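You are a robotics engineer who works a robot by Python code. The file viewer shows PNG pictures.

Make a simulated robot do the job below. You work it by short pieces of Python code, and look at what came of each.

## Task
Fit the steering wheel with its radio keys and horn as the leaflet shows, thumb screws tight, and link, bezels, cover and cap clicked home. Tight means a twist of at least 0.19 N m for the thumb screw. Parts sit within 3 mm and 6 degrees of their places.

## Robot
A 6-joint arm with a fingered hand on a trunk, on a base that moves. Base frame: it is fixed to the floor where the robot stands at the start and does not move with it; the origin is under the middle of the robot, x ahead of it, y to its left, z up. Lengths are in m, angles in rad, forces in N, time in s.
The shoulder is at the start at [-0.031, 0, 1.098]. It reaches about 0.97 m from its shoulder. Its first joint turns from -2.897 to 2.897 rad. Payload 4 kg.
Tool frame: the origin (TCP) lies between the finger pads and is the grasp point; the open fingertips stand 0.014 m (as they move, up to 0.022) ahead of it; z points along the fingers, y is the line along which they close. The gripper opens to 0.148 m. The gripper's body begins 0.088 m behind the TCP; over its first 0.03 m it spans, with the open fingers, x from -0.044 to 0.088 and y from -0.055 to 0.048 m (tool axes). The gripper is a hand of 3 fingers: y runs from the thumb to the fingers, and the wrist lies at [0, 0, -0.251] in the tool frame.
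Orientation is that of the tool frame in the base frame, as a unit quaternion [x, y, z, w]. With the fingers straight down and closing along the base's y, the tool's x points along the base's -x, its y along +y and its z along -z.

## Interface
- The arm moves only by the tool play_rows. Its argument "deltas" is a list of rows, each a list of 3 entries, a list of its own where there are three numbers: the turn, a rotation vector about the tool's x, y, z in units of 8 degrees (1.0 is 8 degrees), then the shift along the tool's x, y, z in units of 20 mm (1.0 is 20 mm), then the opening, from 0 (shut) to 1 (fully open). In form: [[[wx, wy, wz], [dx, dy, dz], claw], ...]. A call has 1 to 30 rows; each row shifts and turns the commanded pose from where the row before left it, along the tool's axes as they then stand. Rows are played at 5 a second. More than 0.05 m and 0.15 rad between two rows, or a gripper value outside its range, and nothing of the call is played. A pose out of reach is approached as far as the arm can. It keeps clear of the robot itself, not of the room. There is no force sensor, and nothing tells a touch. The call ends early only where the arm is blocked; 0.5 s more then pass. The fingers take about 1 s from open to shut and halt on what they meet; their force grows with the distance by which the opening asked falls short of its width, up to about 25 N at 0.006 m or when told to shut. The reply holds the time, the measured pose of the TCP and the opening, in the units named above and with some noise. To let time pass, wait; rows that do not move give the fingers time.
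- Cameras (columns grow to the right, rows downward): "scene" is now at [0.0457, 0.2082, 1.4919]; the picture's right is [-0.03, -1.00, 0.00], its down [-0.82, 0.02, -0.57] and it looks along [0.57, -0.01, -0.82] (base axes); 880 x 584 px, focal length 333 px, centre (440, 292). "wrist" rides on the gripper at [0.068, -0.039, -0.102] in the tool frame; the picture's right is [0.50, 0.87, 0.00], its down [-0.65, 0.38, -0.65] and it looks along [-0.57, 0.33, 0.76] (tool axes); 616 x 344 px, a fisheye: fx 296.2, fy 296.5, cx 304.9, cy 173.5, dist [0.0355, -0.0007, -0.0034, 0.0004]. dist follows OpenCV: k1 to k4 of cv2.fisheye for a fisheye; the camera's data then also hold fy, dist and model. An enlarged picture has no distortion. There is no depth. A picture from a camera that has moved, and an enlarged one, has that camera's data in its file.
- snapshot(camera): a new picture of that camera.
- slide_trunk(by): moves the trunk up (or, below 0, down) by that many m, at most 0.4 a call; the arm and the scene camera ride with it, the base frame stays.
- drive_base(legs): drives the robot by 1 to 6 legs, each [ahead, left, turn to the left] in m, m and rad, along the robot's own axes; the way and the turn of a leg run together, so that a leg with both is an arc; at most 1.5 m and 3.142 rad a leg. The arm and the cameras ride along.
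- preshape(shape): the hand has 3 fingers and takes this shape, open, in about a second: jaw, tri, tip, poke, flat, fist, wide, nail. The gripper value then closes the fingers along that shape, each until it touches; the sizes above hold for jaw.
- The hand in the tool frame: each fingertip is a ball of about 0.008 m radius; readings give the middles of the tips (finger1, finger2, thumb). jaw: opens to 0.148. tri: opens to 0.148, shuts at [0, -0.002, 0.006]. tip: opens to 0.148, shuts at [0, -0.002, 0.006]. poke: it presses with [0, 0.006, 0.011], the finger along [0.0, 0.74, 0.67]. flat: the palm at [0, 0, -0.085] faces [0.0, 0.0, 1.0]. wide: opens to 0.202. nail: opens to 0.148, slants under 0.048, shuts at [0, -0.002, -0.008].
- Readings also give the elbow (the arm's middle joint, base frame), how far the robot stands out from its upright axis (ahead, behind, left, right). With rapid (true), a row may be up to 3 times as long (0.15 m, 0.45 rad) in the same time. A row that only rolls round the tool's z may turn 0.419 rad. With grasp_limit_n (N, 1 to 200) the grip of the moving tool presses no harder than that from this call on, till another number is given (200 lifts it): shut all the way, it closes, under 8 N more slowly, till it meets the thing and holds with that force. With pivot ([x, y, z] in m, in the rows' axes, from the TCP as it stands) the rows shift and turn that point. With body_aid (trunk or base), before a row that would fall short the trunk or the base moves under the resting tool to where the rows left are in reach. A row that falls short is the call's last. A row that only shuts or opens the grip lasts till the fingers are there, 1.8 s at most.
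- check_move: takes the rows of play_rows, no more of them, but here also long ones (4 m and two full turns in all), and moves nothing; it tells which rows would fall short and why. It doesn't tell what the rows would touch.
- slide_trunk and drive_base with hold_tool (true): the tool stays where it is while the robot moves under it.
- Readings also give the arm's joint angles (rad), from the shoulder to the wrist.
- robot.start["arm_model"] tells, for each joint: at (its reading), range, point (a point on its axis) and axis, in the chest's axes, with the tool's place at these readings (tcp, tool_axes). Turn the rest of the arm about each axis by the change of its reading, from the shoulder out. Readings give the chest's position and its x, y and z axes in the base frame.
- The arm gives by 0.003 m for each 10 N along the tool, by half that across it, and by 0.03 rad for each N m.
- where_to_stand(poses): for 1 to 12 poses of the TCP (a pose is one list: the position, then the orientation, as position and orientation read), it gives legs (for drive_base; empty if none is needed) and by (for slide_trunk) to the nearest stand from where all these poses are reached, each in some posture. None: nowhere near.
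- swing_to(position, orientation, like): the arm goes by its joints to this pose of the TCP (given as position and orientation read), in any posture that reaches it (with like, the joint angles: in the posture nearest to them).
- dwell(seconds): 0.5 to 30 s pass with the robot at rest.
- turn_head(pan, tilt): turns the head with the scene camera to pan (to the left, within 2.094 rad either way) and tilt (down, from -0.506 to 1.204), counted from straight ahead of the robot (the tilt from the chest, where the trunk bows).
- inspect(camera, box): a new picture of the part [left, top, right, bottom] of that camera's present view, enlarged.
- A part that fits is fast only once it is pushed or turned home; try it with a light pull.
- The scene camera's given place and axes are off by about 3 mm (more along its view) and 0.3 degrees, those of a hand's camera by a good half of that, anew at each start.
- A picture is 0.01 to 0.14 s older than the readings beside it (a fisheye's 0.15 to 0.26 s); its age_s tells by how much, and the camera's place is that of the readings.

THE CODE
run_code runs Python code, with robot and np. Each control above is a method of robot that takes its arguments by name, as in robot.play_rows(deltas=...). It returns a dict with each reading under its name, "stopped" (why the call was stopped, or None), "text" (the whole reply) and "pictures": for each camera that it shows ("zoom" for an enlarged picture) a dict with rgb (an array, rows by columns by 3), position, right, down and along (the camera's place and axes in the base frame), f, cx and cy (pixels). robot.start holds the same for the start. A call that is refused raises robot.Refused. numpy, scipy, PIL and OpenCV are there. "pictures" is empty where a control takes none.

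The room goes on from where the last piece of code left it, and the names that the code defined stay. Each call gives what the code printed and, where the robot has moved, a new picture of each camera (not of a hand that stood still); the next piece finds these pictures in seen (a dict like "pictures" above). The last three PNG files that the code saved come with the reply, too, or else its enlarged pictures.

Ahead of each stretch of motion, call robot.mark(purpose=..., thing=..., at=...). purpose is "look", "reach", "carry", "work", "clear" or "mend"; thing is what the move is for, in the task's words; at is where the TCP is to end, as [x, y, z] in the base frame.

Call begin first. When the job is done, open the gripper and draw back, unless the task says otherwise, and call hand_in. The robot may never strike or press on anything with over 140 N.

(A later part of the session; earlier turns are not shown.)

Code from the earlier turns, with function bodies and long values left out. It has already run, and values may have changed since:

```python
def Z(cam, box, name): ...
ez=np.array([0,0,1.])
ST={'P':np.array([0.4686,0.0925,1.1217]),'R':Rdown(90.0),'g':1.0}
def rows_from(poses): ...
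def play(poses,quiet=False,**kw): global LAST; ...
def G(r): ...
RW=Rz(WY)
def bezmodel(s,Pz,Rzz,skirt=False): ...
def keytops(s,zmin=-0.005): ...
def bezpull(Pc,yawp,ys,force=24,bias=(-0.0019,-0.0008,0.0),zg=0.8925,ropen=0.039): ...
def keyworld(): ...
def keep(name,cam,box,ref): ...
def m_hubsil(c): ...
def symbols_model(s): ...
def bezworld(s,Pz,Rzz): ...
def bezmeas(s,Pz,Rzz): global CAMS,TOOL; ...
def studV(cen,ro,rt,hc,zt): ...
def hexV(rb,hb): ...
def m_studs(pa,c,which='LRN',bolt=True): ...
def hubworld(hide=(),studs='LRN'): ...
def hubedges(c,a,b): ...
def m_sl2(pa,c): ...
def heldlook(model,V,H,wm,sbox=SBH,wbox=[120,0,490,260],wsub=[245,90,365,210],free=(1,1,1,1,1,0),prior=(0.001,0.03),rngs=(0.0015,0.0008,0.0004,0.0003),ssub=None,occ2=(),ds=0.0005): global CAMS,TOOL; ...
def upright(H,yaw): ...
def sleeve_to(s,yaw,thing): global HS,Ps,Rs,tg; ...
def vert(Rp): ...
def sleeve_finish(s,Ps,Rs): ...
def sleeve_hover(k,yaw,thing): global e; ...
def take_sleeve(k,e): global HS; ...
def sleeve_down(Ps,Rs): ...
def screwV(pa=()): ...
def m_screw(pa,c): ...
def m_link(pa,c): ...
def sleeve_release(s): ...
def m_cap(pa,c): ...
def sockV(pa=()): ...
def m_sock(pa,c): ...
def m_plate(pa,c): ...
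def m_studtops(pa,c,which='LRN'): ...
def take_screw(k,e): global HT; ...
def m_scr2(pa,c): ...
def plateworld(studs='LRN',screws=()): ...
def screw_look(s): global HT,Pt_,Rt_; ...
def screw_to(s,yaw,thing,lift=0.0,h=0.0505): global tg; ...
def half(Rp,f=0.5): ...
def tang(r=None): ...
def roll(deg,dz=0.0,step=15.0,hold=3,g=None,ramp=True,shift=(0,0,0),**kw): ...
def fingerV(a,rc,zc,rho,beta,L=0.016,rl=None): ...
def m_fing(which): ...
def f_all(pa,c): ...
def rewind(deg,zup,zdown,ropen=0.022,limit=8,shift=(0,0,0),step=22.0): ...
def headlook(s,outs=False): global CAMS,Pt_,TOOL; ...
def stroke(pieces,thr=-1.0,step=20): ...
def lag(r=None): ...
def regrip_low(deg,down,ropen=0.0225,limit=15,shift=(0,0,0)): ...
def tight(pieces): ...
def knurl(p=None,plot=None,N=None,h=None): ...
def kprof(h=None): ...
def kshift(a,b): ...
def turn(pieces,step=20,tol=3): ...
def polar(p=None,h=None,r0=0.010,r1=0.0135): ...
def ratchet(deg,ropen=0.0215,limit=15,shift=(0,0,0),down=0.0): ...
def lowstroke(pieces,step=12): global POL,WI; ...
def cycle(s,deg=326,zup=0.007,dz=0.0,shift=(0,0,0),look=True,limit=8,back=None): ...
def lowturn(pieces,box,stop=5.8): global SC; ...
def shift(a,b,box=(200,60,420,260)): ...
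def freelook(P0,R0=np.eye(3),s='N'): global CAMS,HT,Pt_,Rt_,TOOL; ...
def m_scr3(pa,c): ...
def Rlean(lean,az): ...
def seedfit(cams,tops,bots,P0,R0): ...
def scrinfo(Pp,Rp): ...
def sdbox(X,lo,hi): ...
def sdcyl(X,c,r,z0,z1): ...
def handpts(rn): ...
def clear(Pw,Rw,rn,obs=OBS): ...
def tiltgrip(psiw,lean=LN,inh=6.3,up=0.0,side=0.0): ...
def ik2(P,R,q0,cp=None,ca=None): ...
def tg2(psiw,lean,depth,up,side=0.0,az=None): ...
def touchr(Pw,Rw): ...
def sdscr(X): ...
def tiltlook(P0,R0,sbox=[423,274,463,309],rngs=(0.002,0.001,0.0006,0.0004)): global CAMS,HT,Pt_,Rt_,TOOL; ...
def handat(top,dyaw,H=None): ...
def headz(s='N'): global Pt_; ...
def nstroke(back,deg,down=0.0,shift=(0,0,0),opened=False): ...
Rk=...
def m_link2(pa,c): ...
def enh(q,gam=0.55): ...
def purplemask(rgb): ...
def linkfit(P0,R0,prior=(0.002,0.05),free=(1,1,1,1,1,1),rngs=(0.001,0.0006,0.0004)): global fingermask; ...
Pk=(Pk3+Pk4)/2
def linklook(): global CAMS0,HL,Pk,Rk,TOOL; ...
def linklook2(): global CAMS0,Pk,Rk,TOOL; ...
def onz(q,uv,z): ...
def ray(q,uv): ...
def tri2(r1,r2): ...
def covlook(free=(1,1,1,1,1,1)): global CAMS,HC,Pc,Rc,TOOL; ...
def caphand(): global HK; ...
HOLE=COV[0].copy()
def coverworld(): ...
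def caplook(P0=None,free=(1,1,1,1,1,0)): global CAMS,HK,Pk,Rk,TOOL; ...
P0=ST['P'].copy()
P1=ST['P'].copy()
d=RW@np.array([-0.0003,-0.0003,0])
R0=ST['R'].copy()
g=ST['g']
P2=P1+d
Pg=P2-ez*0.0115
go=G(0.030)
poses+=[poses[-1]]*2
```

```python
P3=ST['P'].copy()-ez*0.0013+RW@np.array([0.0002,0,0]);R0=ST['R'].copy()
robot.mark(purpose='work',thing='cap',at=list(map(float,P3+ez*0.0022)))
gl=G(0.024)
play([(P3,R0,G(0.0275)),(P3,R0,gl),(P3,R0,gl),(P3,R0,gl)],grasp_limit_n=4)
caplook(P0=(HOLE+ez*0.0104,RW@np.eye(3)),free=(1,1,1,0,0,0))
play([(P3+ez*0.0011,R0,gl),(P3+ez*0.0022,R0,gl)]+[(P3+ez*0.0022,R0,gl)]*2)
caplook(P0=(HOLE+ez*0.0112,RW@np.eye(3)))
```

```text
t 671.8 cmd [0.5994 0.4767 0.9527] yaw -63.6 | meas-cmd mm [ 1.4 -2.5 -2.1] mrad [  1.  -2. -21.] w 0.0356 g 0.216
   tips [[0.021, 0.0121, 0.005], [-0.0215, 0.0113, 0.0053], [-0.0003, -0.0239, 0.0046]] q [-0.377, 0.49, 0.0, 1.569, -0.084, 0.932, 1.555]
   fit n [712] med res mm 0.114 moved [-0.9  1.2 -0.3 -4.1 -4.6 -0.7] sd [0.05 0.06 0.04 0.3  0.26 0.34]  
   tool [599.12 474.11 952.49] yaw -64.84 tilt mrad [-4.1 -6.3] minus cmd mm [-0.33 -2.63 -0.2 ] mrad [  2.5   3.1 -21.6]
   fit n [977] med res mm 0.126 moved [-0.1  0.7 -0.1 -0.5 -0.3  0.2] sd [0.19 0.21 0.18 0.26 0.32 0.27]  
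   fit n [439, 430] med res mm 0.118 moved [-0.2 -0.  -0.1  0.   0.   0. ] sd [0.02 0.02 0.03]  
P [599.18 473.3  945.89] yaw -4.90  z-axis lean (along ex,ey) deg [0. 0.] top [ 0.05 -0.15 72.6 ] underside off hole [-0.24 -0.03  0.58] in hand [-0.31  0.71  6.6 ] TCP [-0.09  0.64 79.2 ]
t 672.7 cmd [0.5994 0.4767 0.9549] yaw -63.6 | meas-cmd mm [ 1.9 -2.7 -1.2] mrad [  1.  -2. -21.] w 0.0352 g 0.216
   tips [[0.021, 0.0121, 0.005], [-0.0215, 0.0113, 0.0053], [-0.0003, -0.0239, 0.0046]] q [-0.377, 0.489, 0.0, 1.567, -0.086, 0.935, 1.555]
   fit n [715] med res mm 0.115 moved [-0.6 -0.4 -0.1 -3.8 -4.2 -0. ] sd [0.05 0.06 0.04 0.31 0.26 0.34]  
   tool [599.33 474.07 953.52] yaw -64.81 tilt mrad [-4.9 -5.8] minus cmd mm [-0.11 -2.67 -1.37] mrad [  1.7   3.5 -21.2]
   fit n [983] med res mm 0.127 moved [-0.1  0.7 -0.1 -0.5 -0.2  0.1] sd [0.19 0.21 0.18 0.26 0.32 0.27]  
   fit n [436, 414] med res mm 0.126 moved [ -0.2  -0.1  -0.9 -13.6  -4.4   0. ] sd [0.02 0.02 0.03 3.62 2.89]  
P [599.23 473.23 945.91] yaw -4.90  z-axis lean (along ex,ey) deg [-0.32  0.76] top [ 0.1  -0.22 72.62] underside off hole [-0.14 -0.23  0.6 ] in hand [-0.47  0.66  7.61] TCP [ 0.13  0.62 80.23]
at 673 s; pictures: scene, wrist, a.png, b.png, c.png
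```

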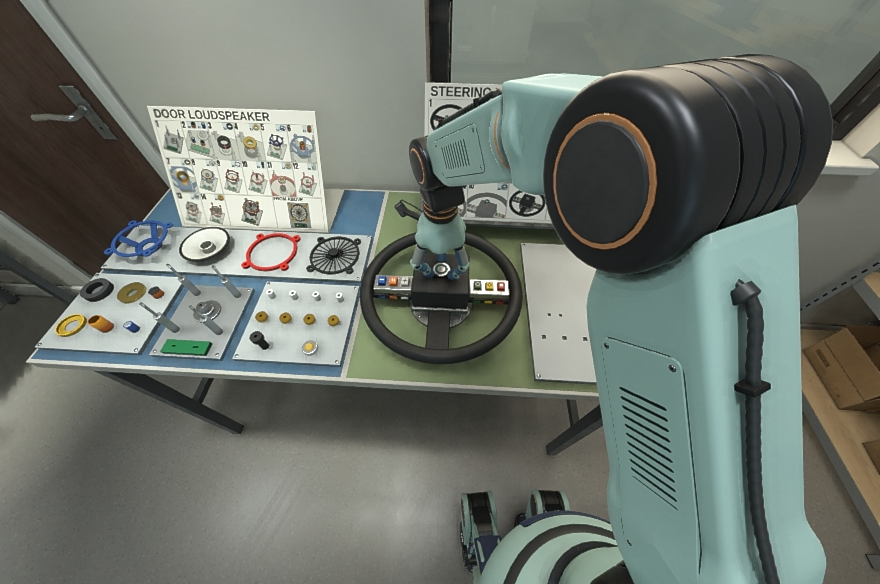

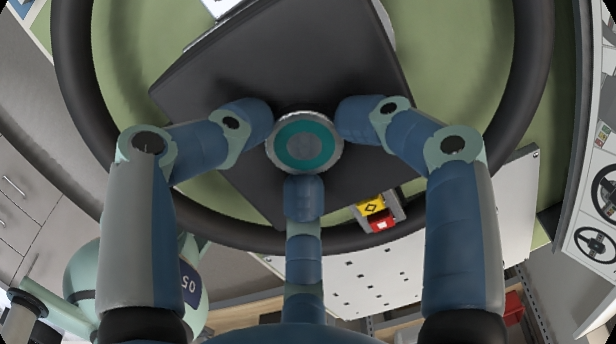

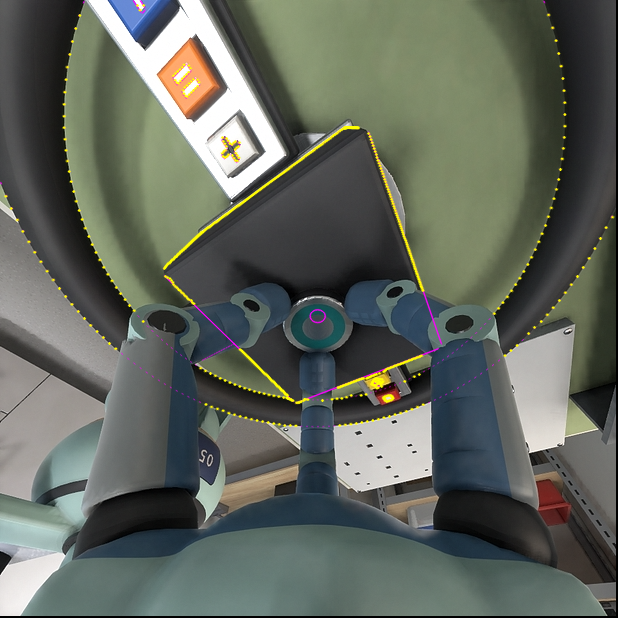

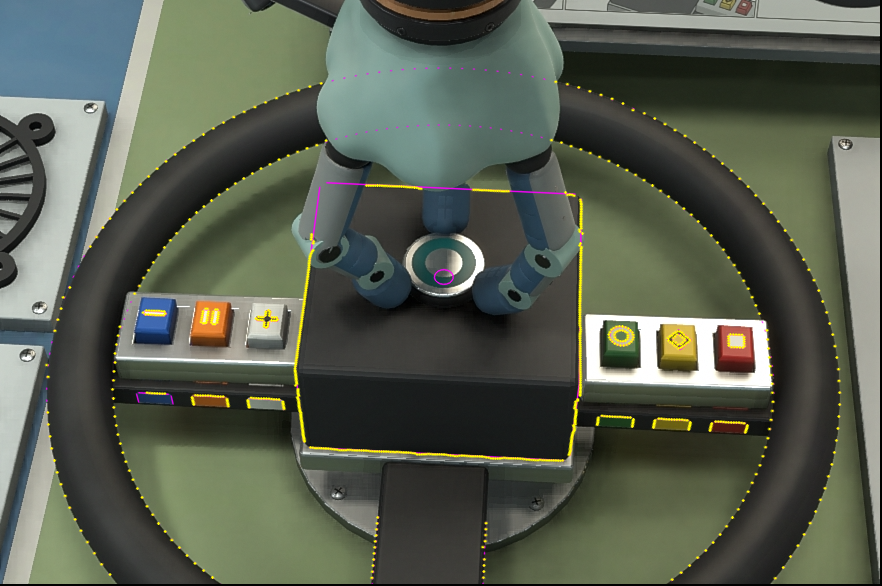

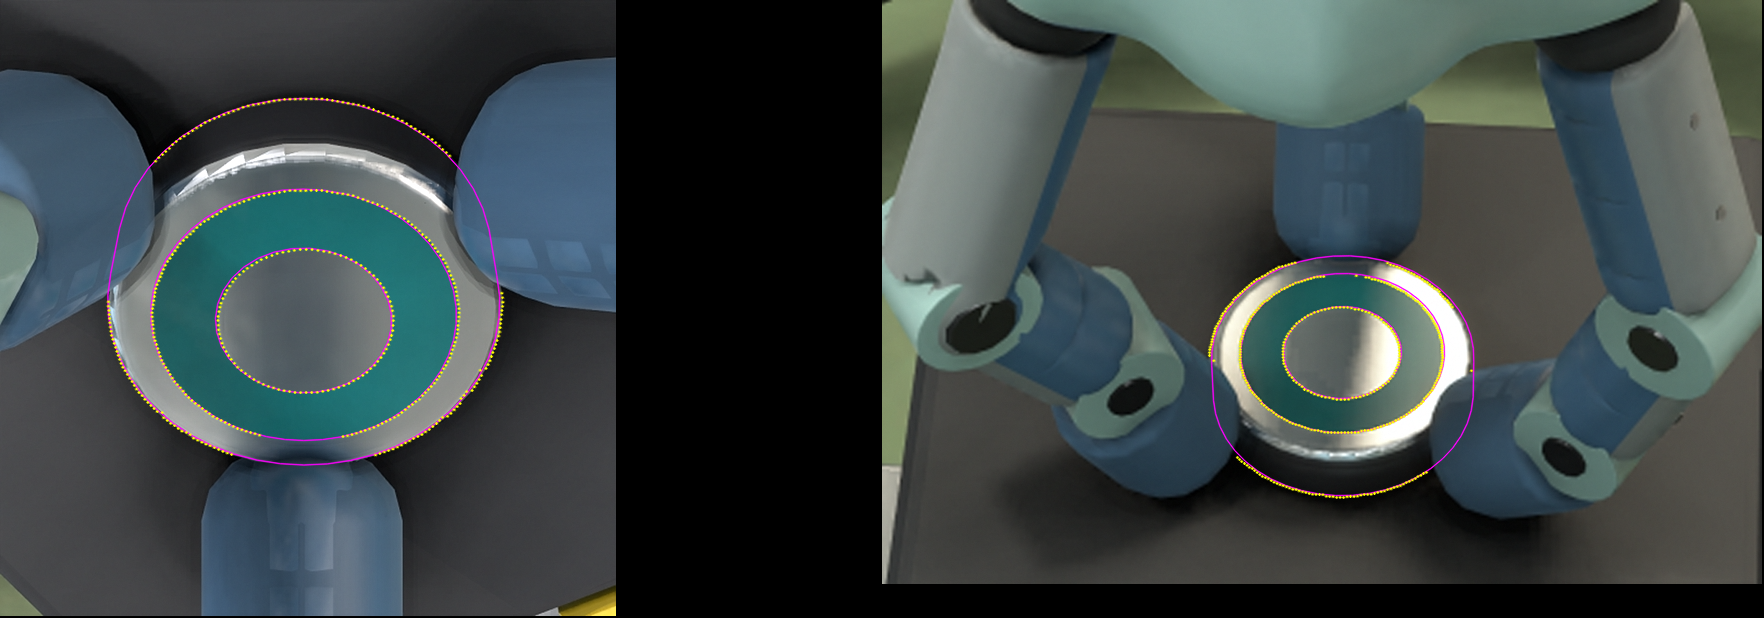

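```python
P4=ST['P'].copy();R0=ST['R'].copy()
Pend=np.array([0.56,0.35,1.12])
robot.mark(purpose='clear',thing='cap',at=list(map(float,Pend)))
go=G(0.032)
poses=[(P4-ez*0.0008,R0,go)]*2+[(P4+ez*0.004,R0,go),(P4+ez*0.016,R0,0.42),(P4+ez*0.038,R0,0.6)]
A=P4+ez*0.038; C=P4+ez*0.15
for t,gq in zip((0.14,0.29,0.44,0.59,0.73,0.85,0.94,1.0),(0.8,1,1,1,1,1,1,1)):
    poses.append(((1-t)**2*A+2*t*(1-t)*C+t*t*Pend,R0,gq))
poses+=[poses[-1]]*2
print(np.round([np.linalg.norm(poses[i+1][0]-poses[i][0]) for i in range(len(poses)-1)],3))
ck=robot.check_move(deltas=rows_from(poses)); print(ck['text'])
```

```text
[0.    0.005 0.012 0.022 0.03  0.029 0.027 0.028 0.028 0.027 0.022 0.016 0.    0.   ]
every row is in reach
fingertips at the last pose, as now bent (base frame): [[0.581, 0.347, 1.115], [0.543, 0.33, 1.115], [0.547, 0.371, 1.114]]
at 673 s; pictures: scene, wrist
```

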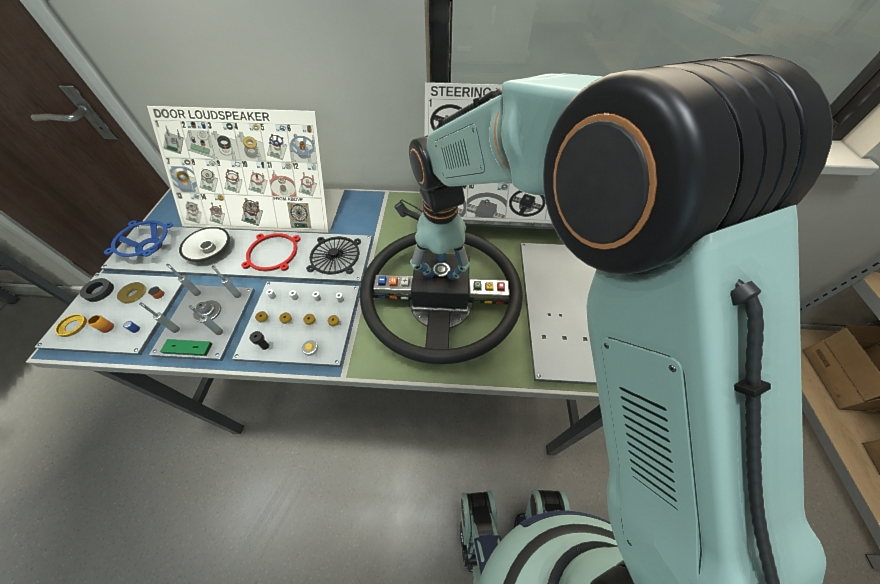

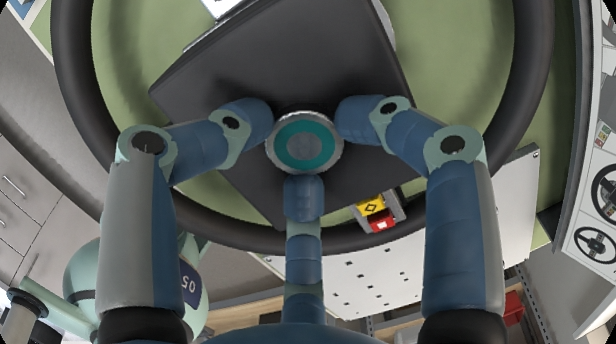

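```python
play(poses)
Z('scene',[350,225,535,372],'a.png')
Z('scene',[415,75,600,240],'b.png')
```

```text
t 676.6 cmd [0.56 0.35 1.12] yaw -63.6 | meas-cmd mm [-3.3 -1.2 -0.4] mrad [  1.  -2. -21.] w 0.1469 g 1
   tips [[0.0716, 0.0409, 0.0064], [-0.0719, 0.0416, 0.006], [0.0001, -0.0821, 0.0065]] q [-0.162, 0.129, 0.0, 1.621, -0.037, 1.229, 1.304]
at 677 s; pictures: scene, wrist, a.png.png, b.png.png
```

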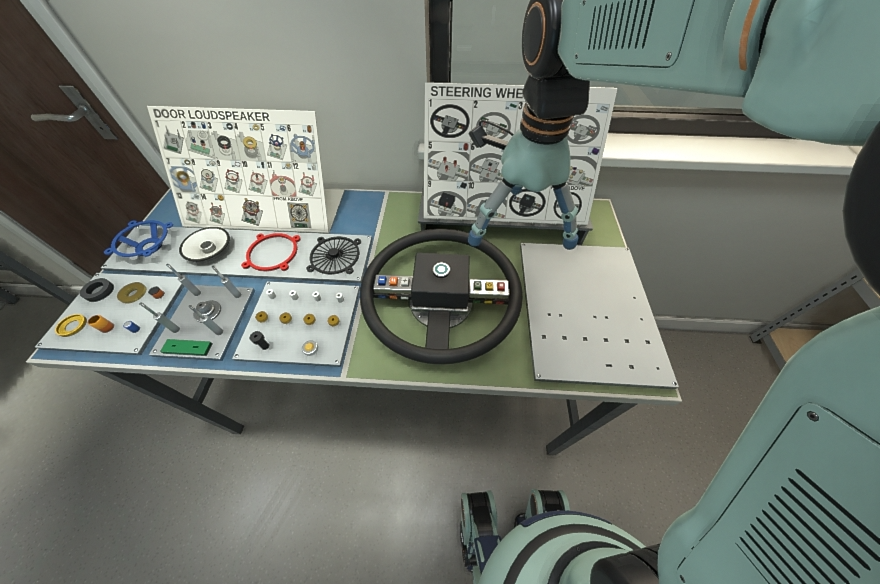

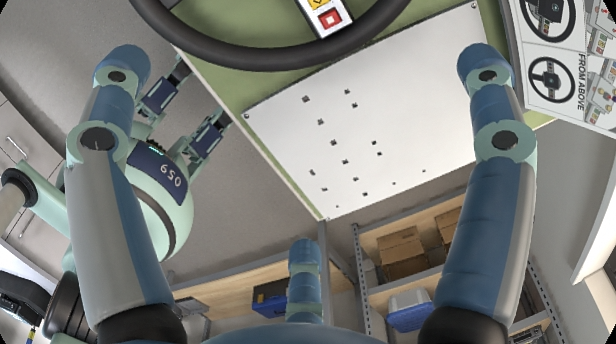

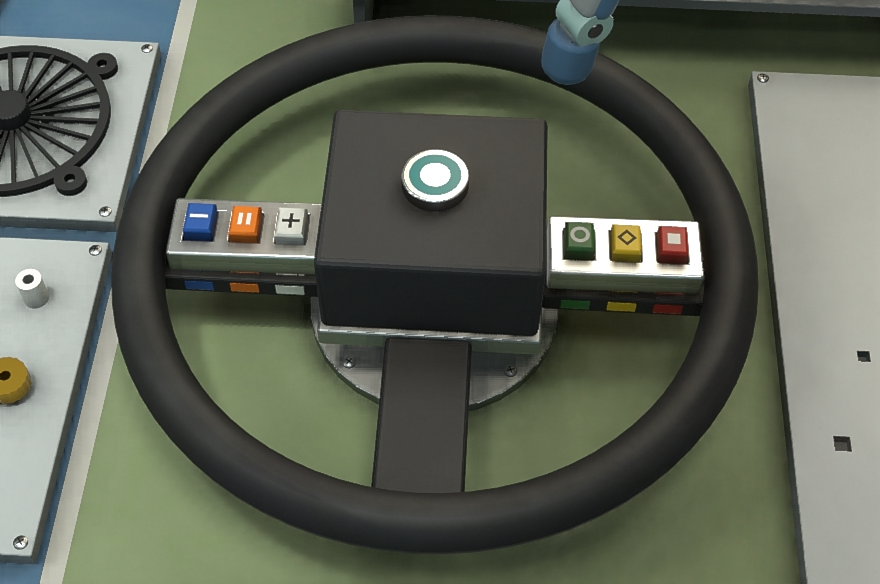

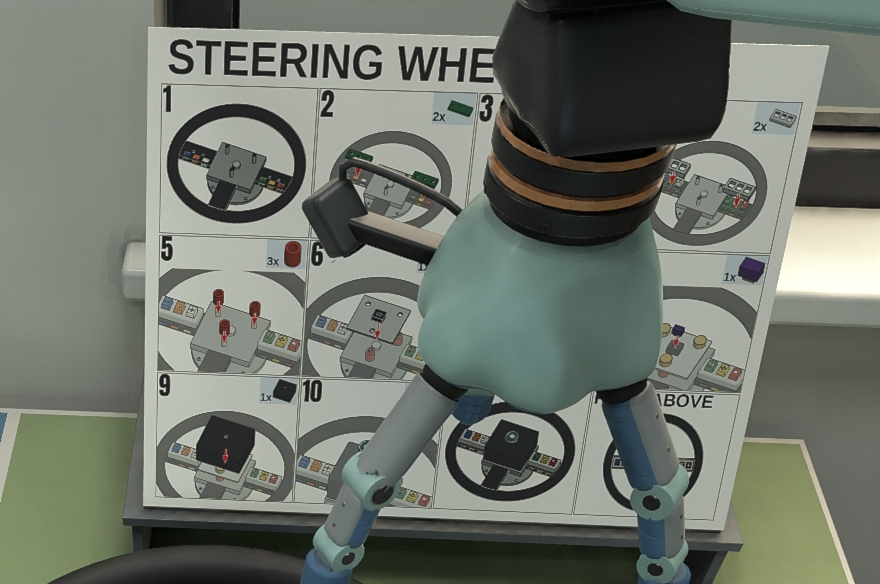

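```python
Z('scene',[368,255,440,310],'l')
Z('scene',[448,258,520,313],'r')
Z('wrist',[510,30,600,125],'w')
```

```text
at 677 s; pictures: l.png, r.png, w.png
```

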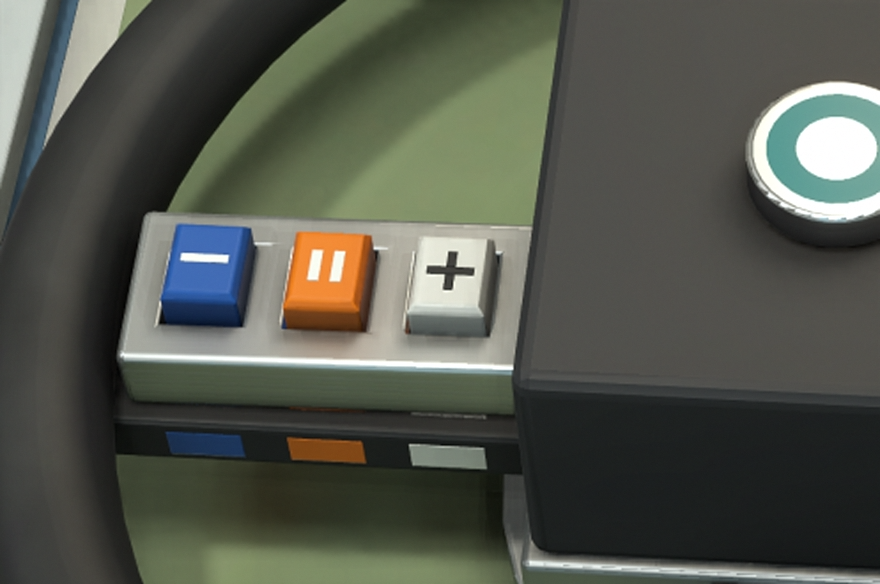

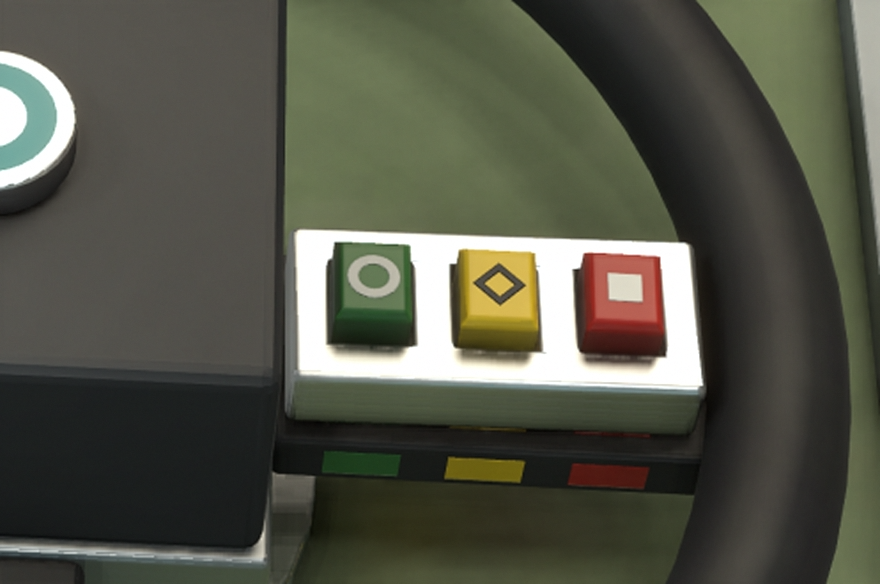

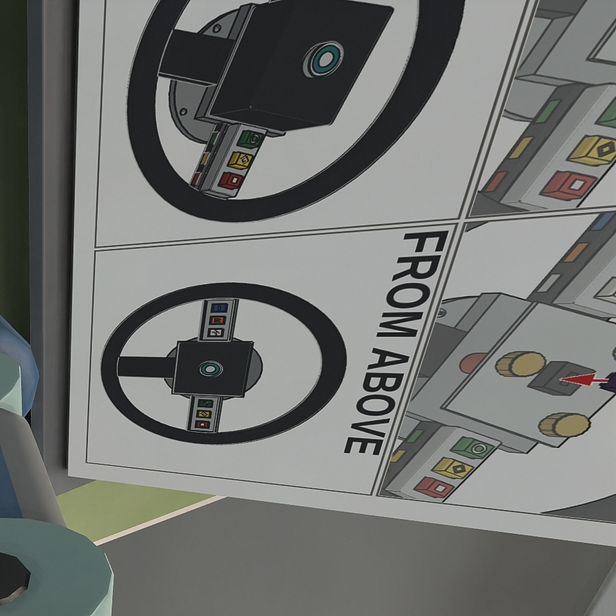

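Request:
hand_in()

```text
Handed in.
```

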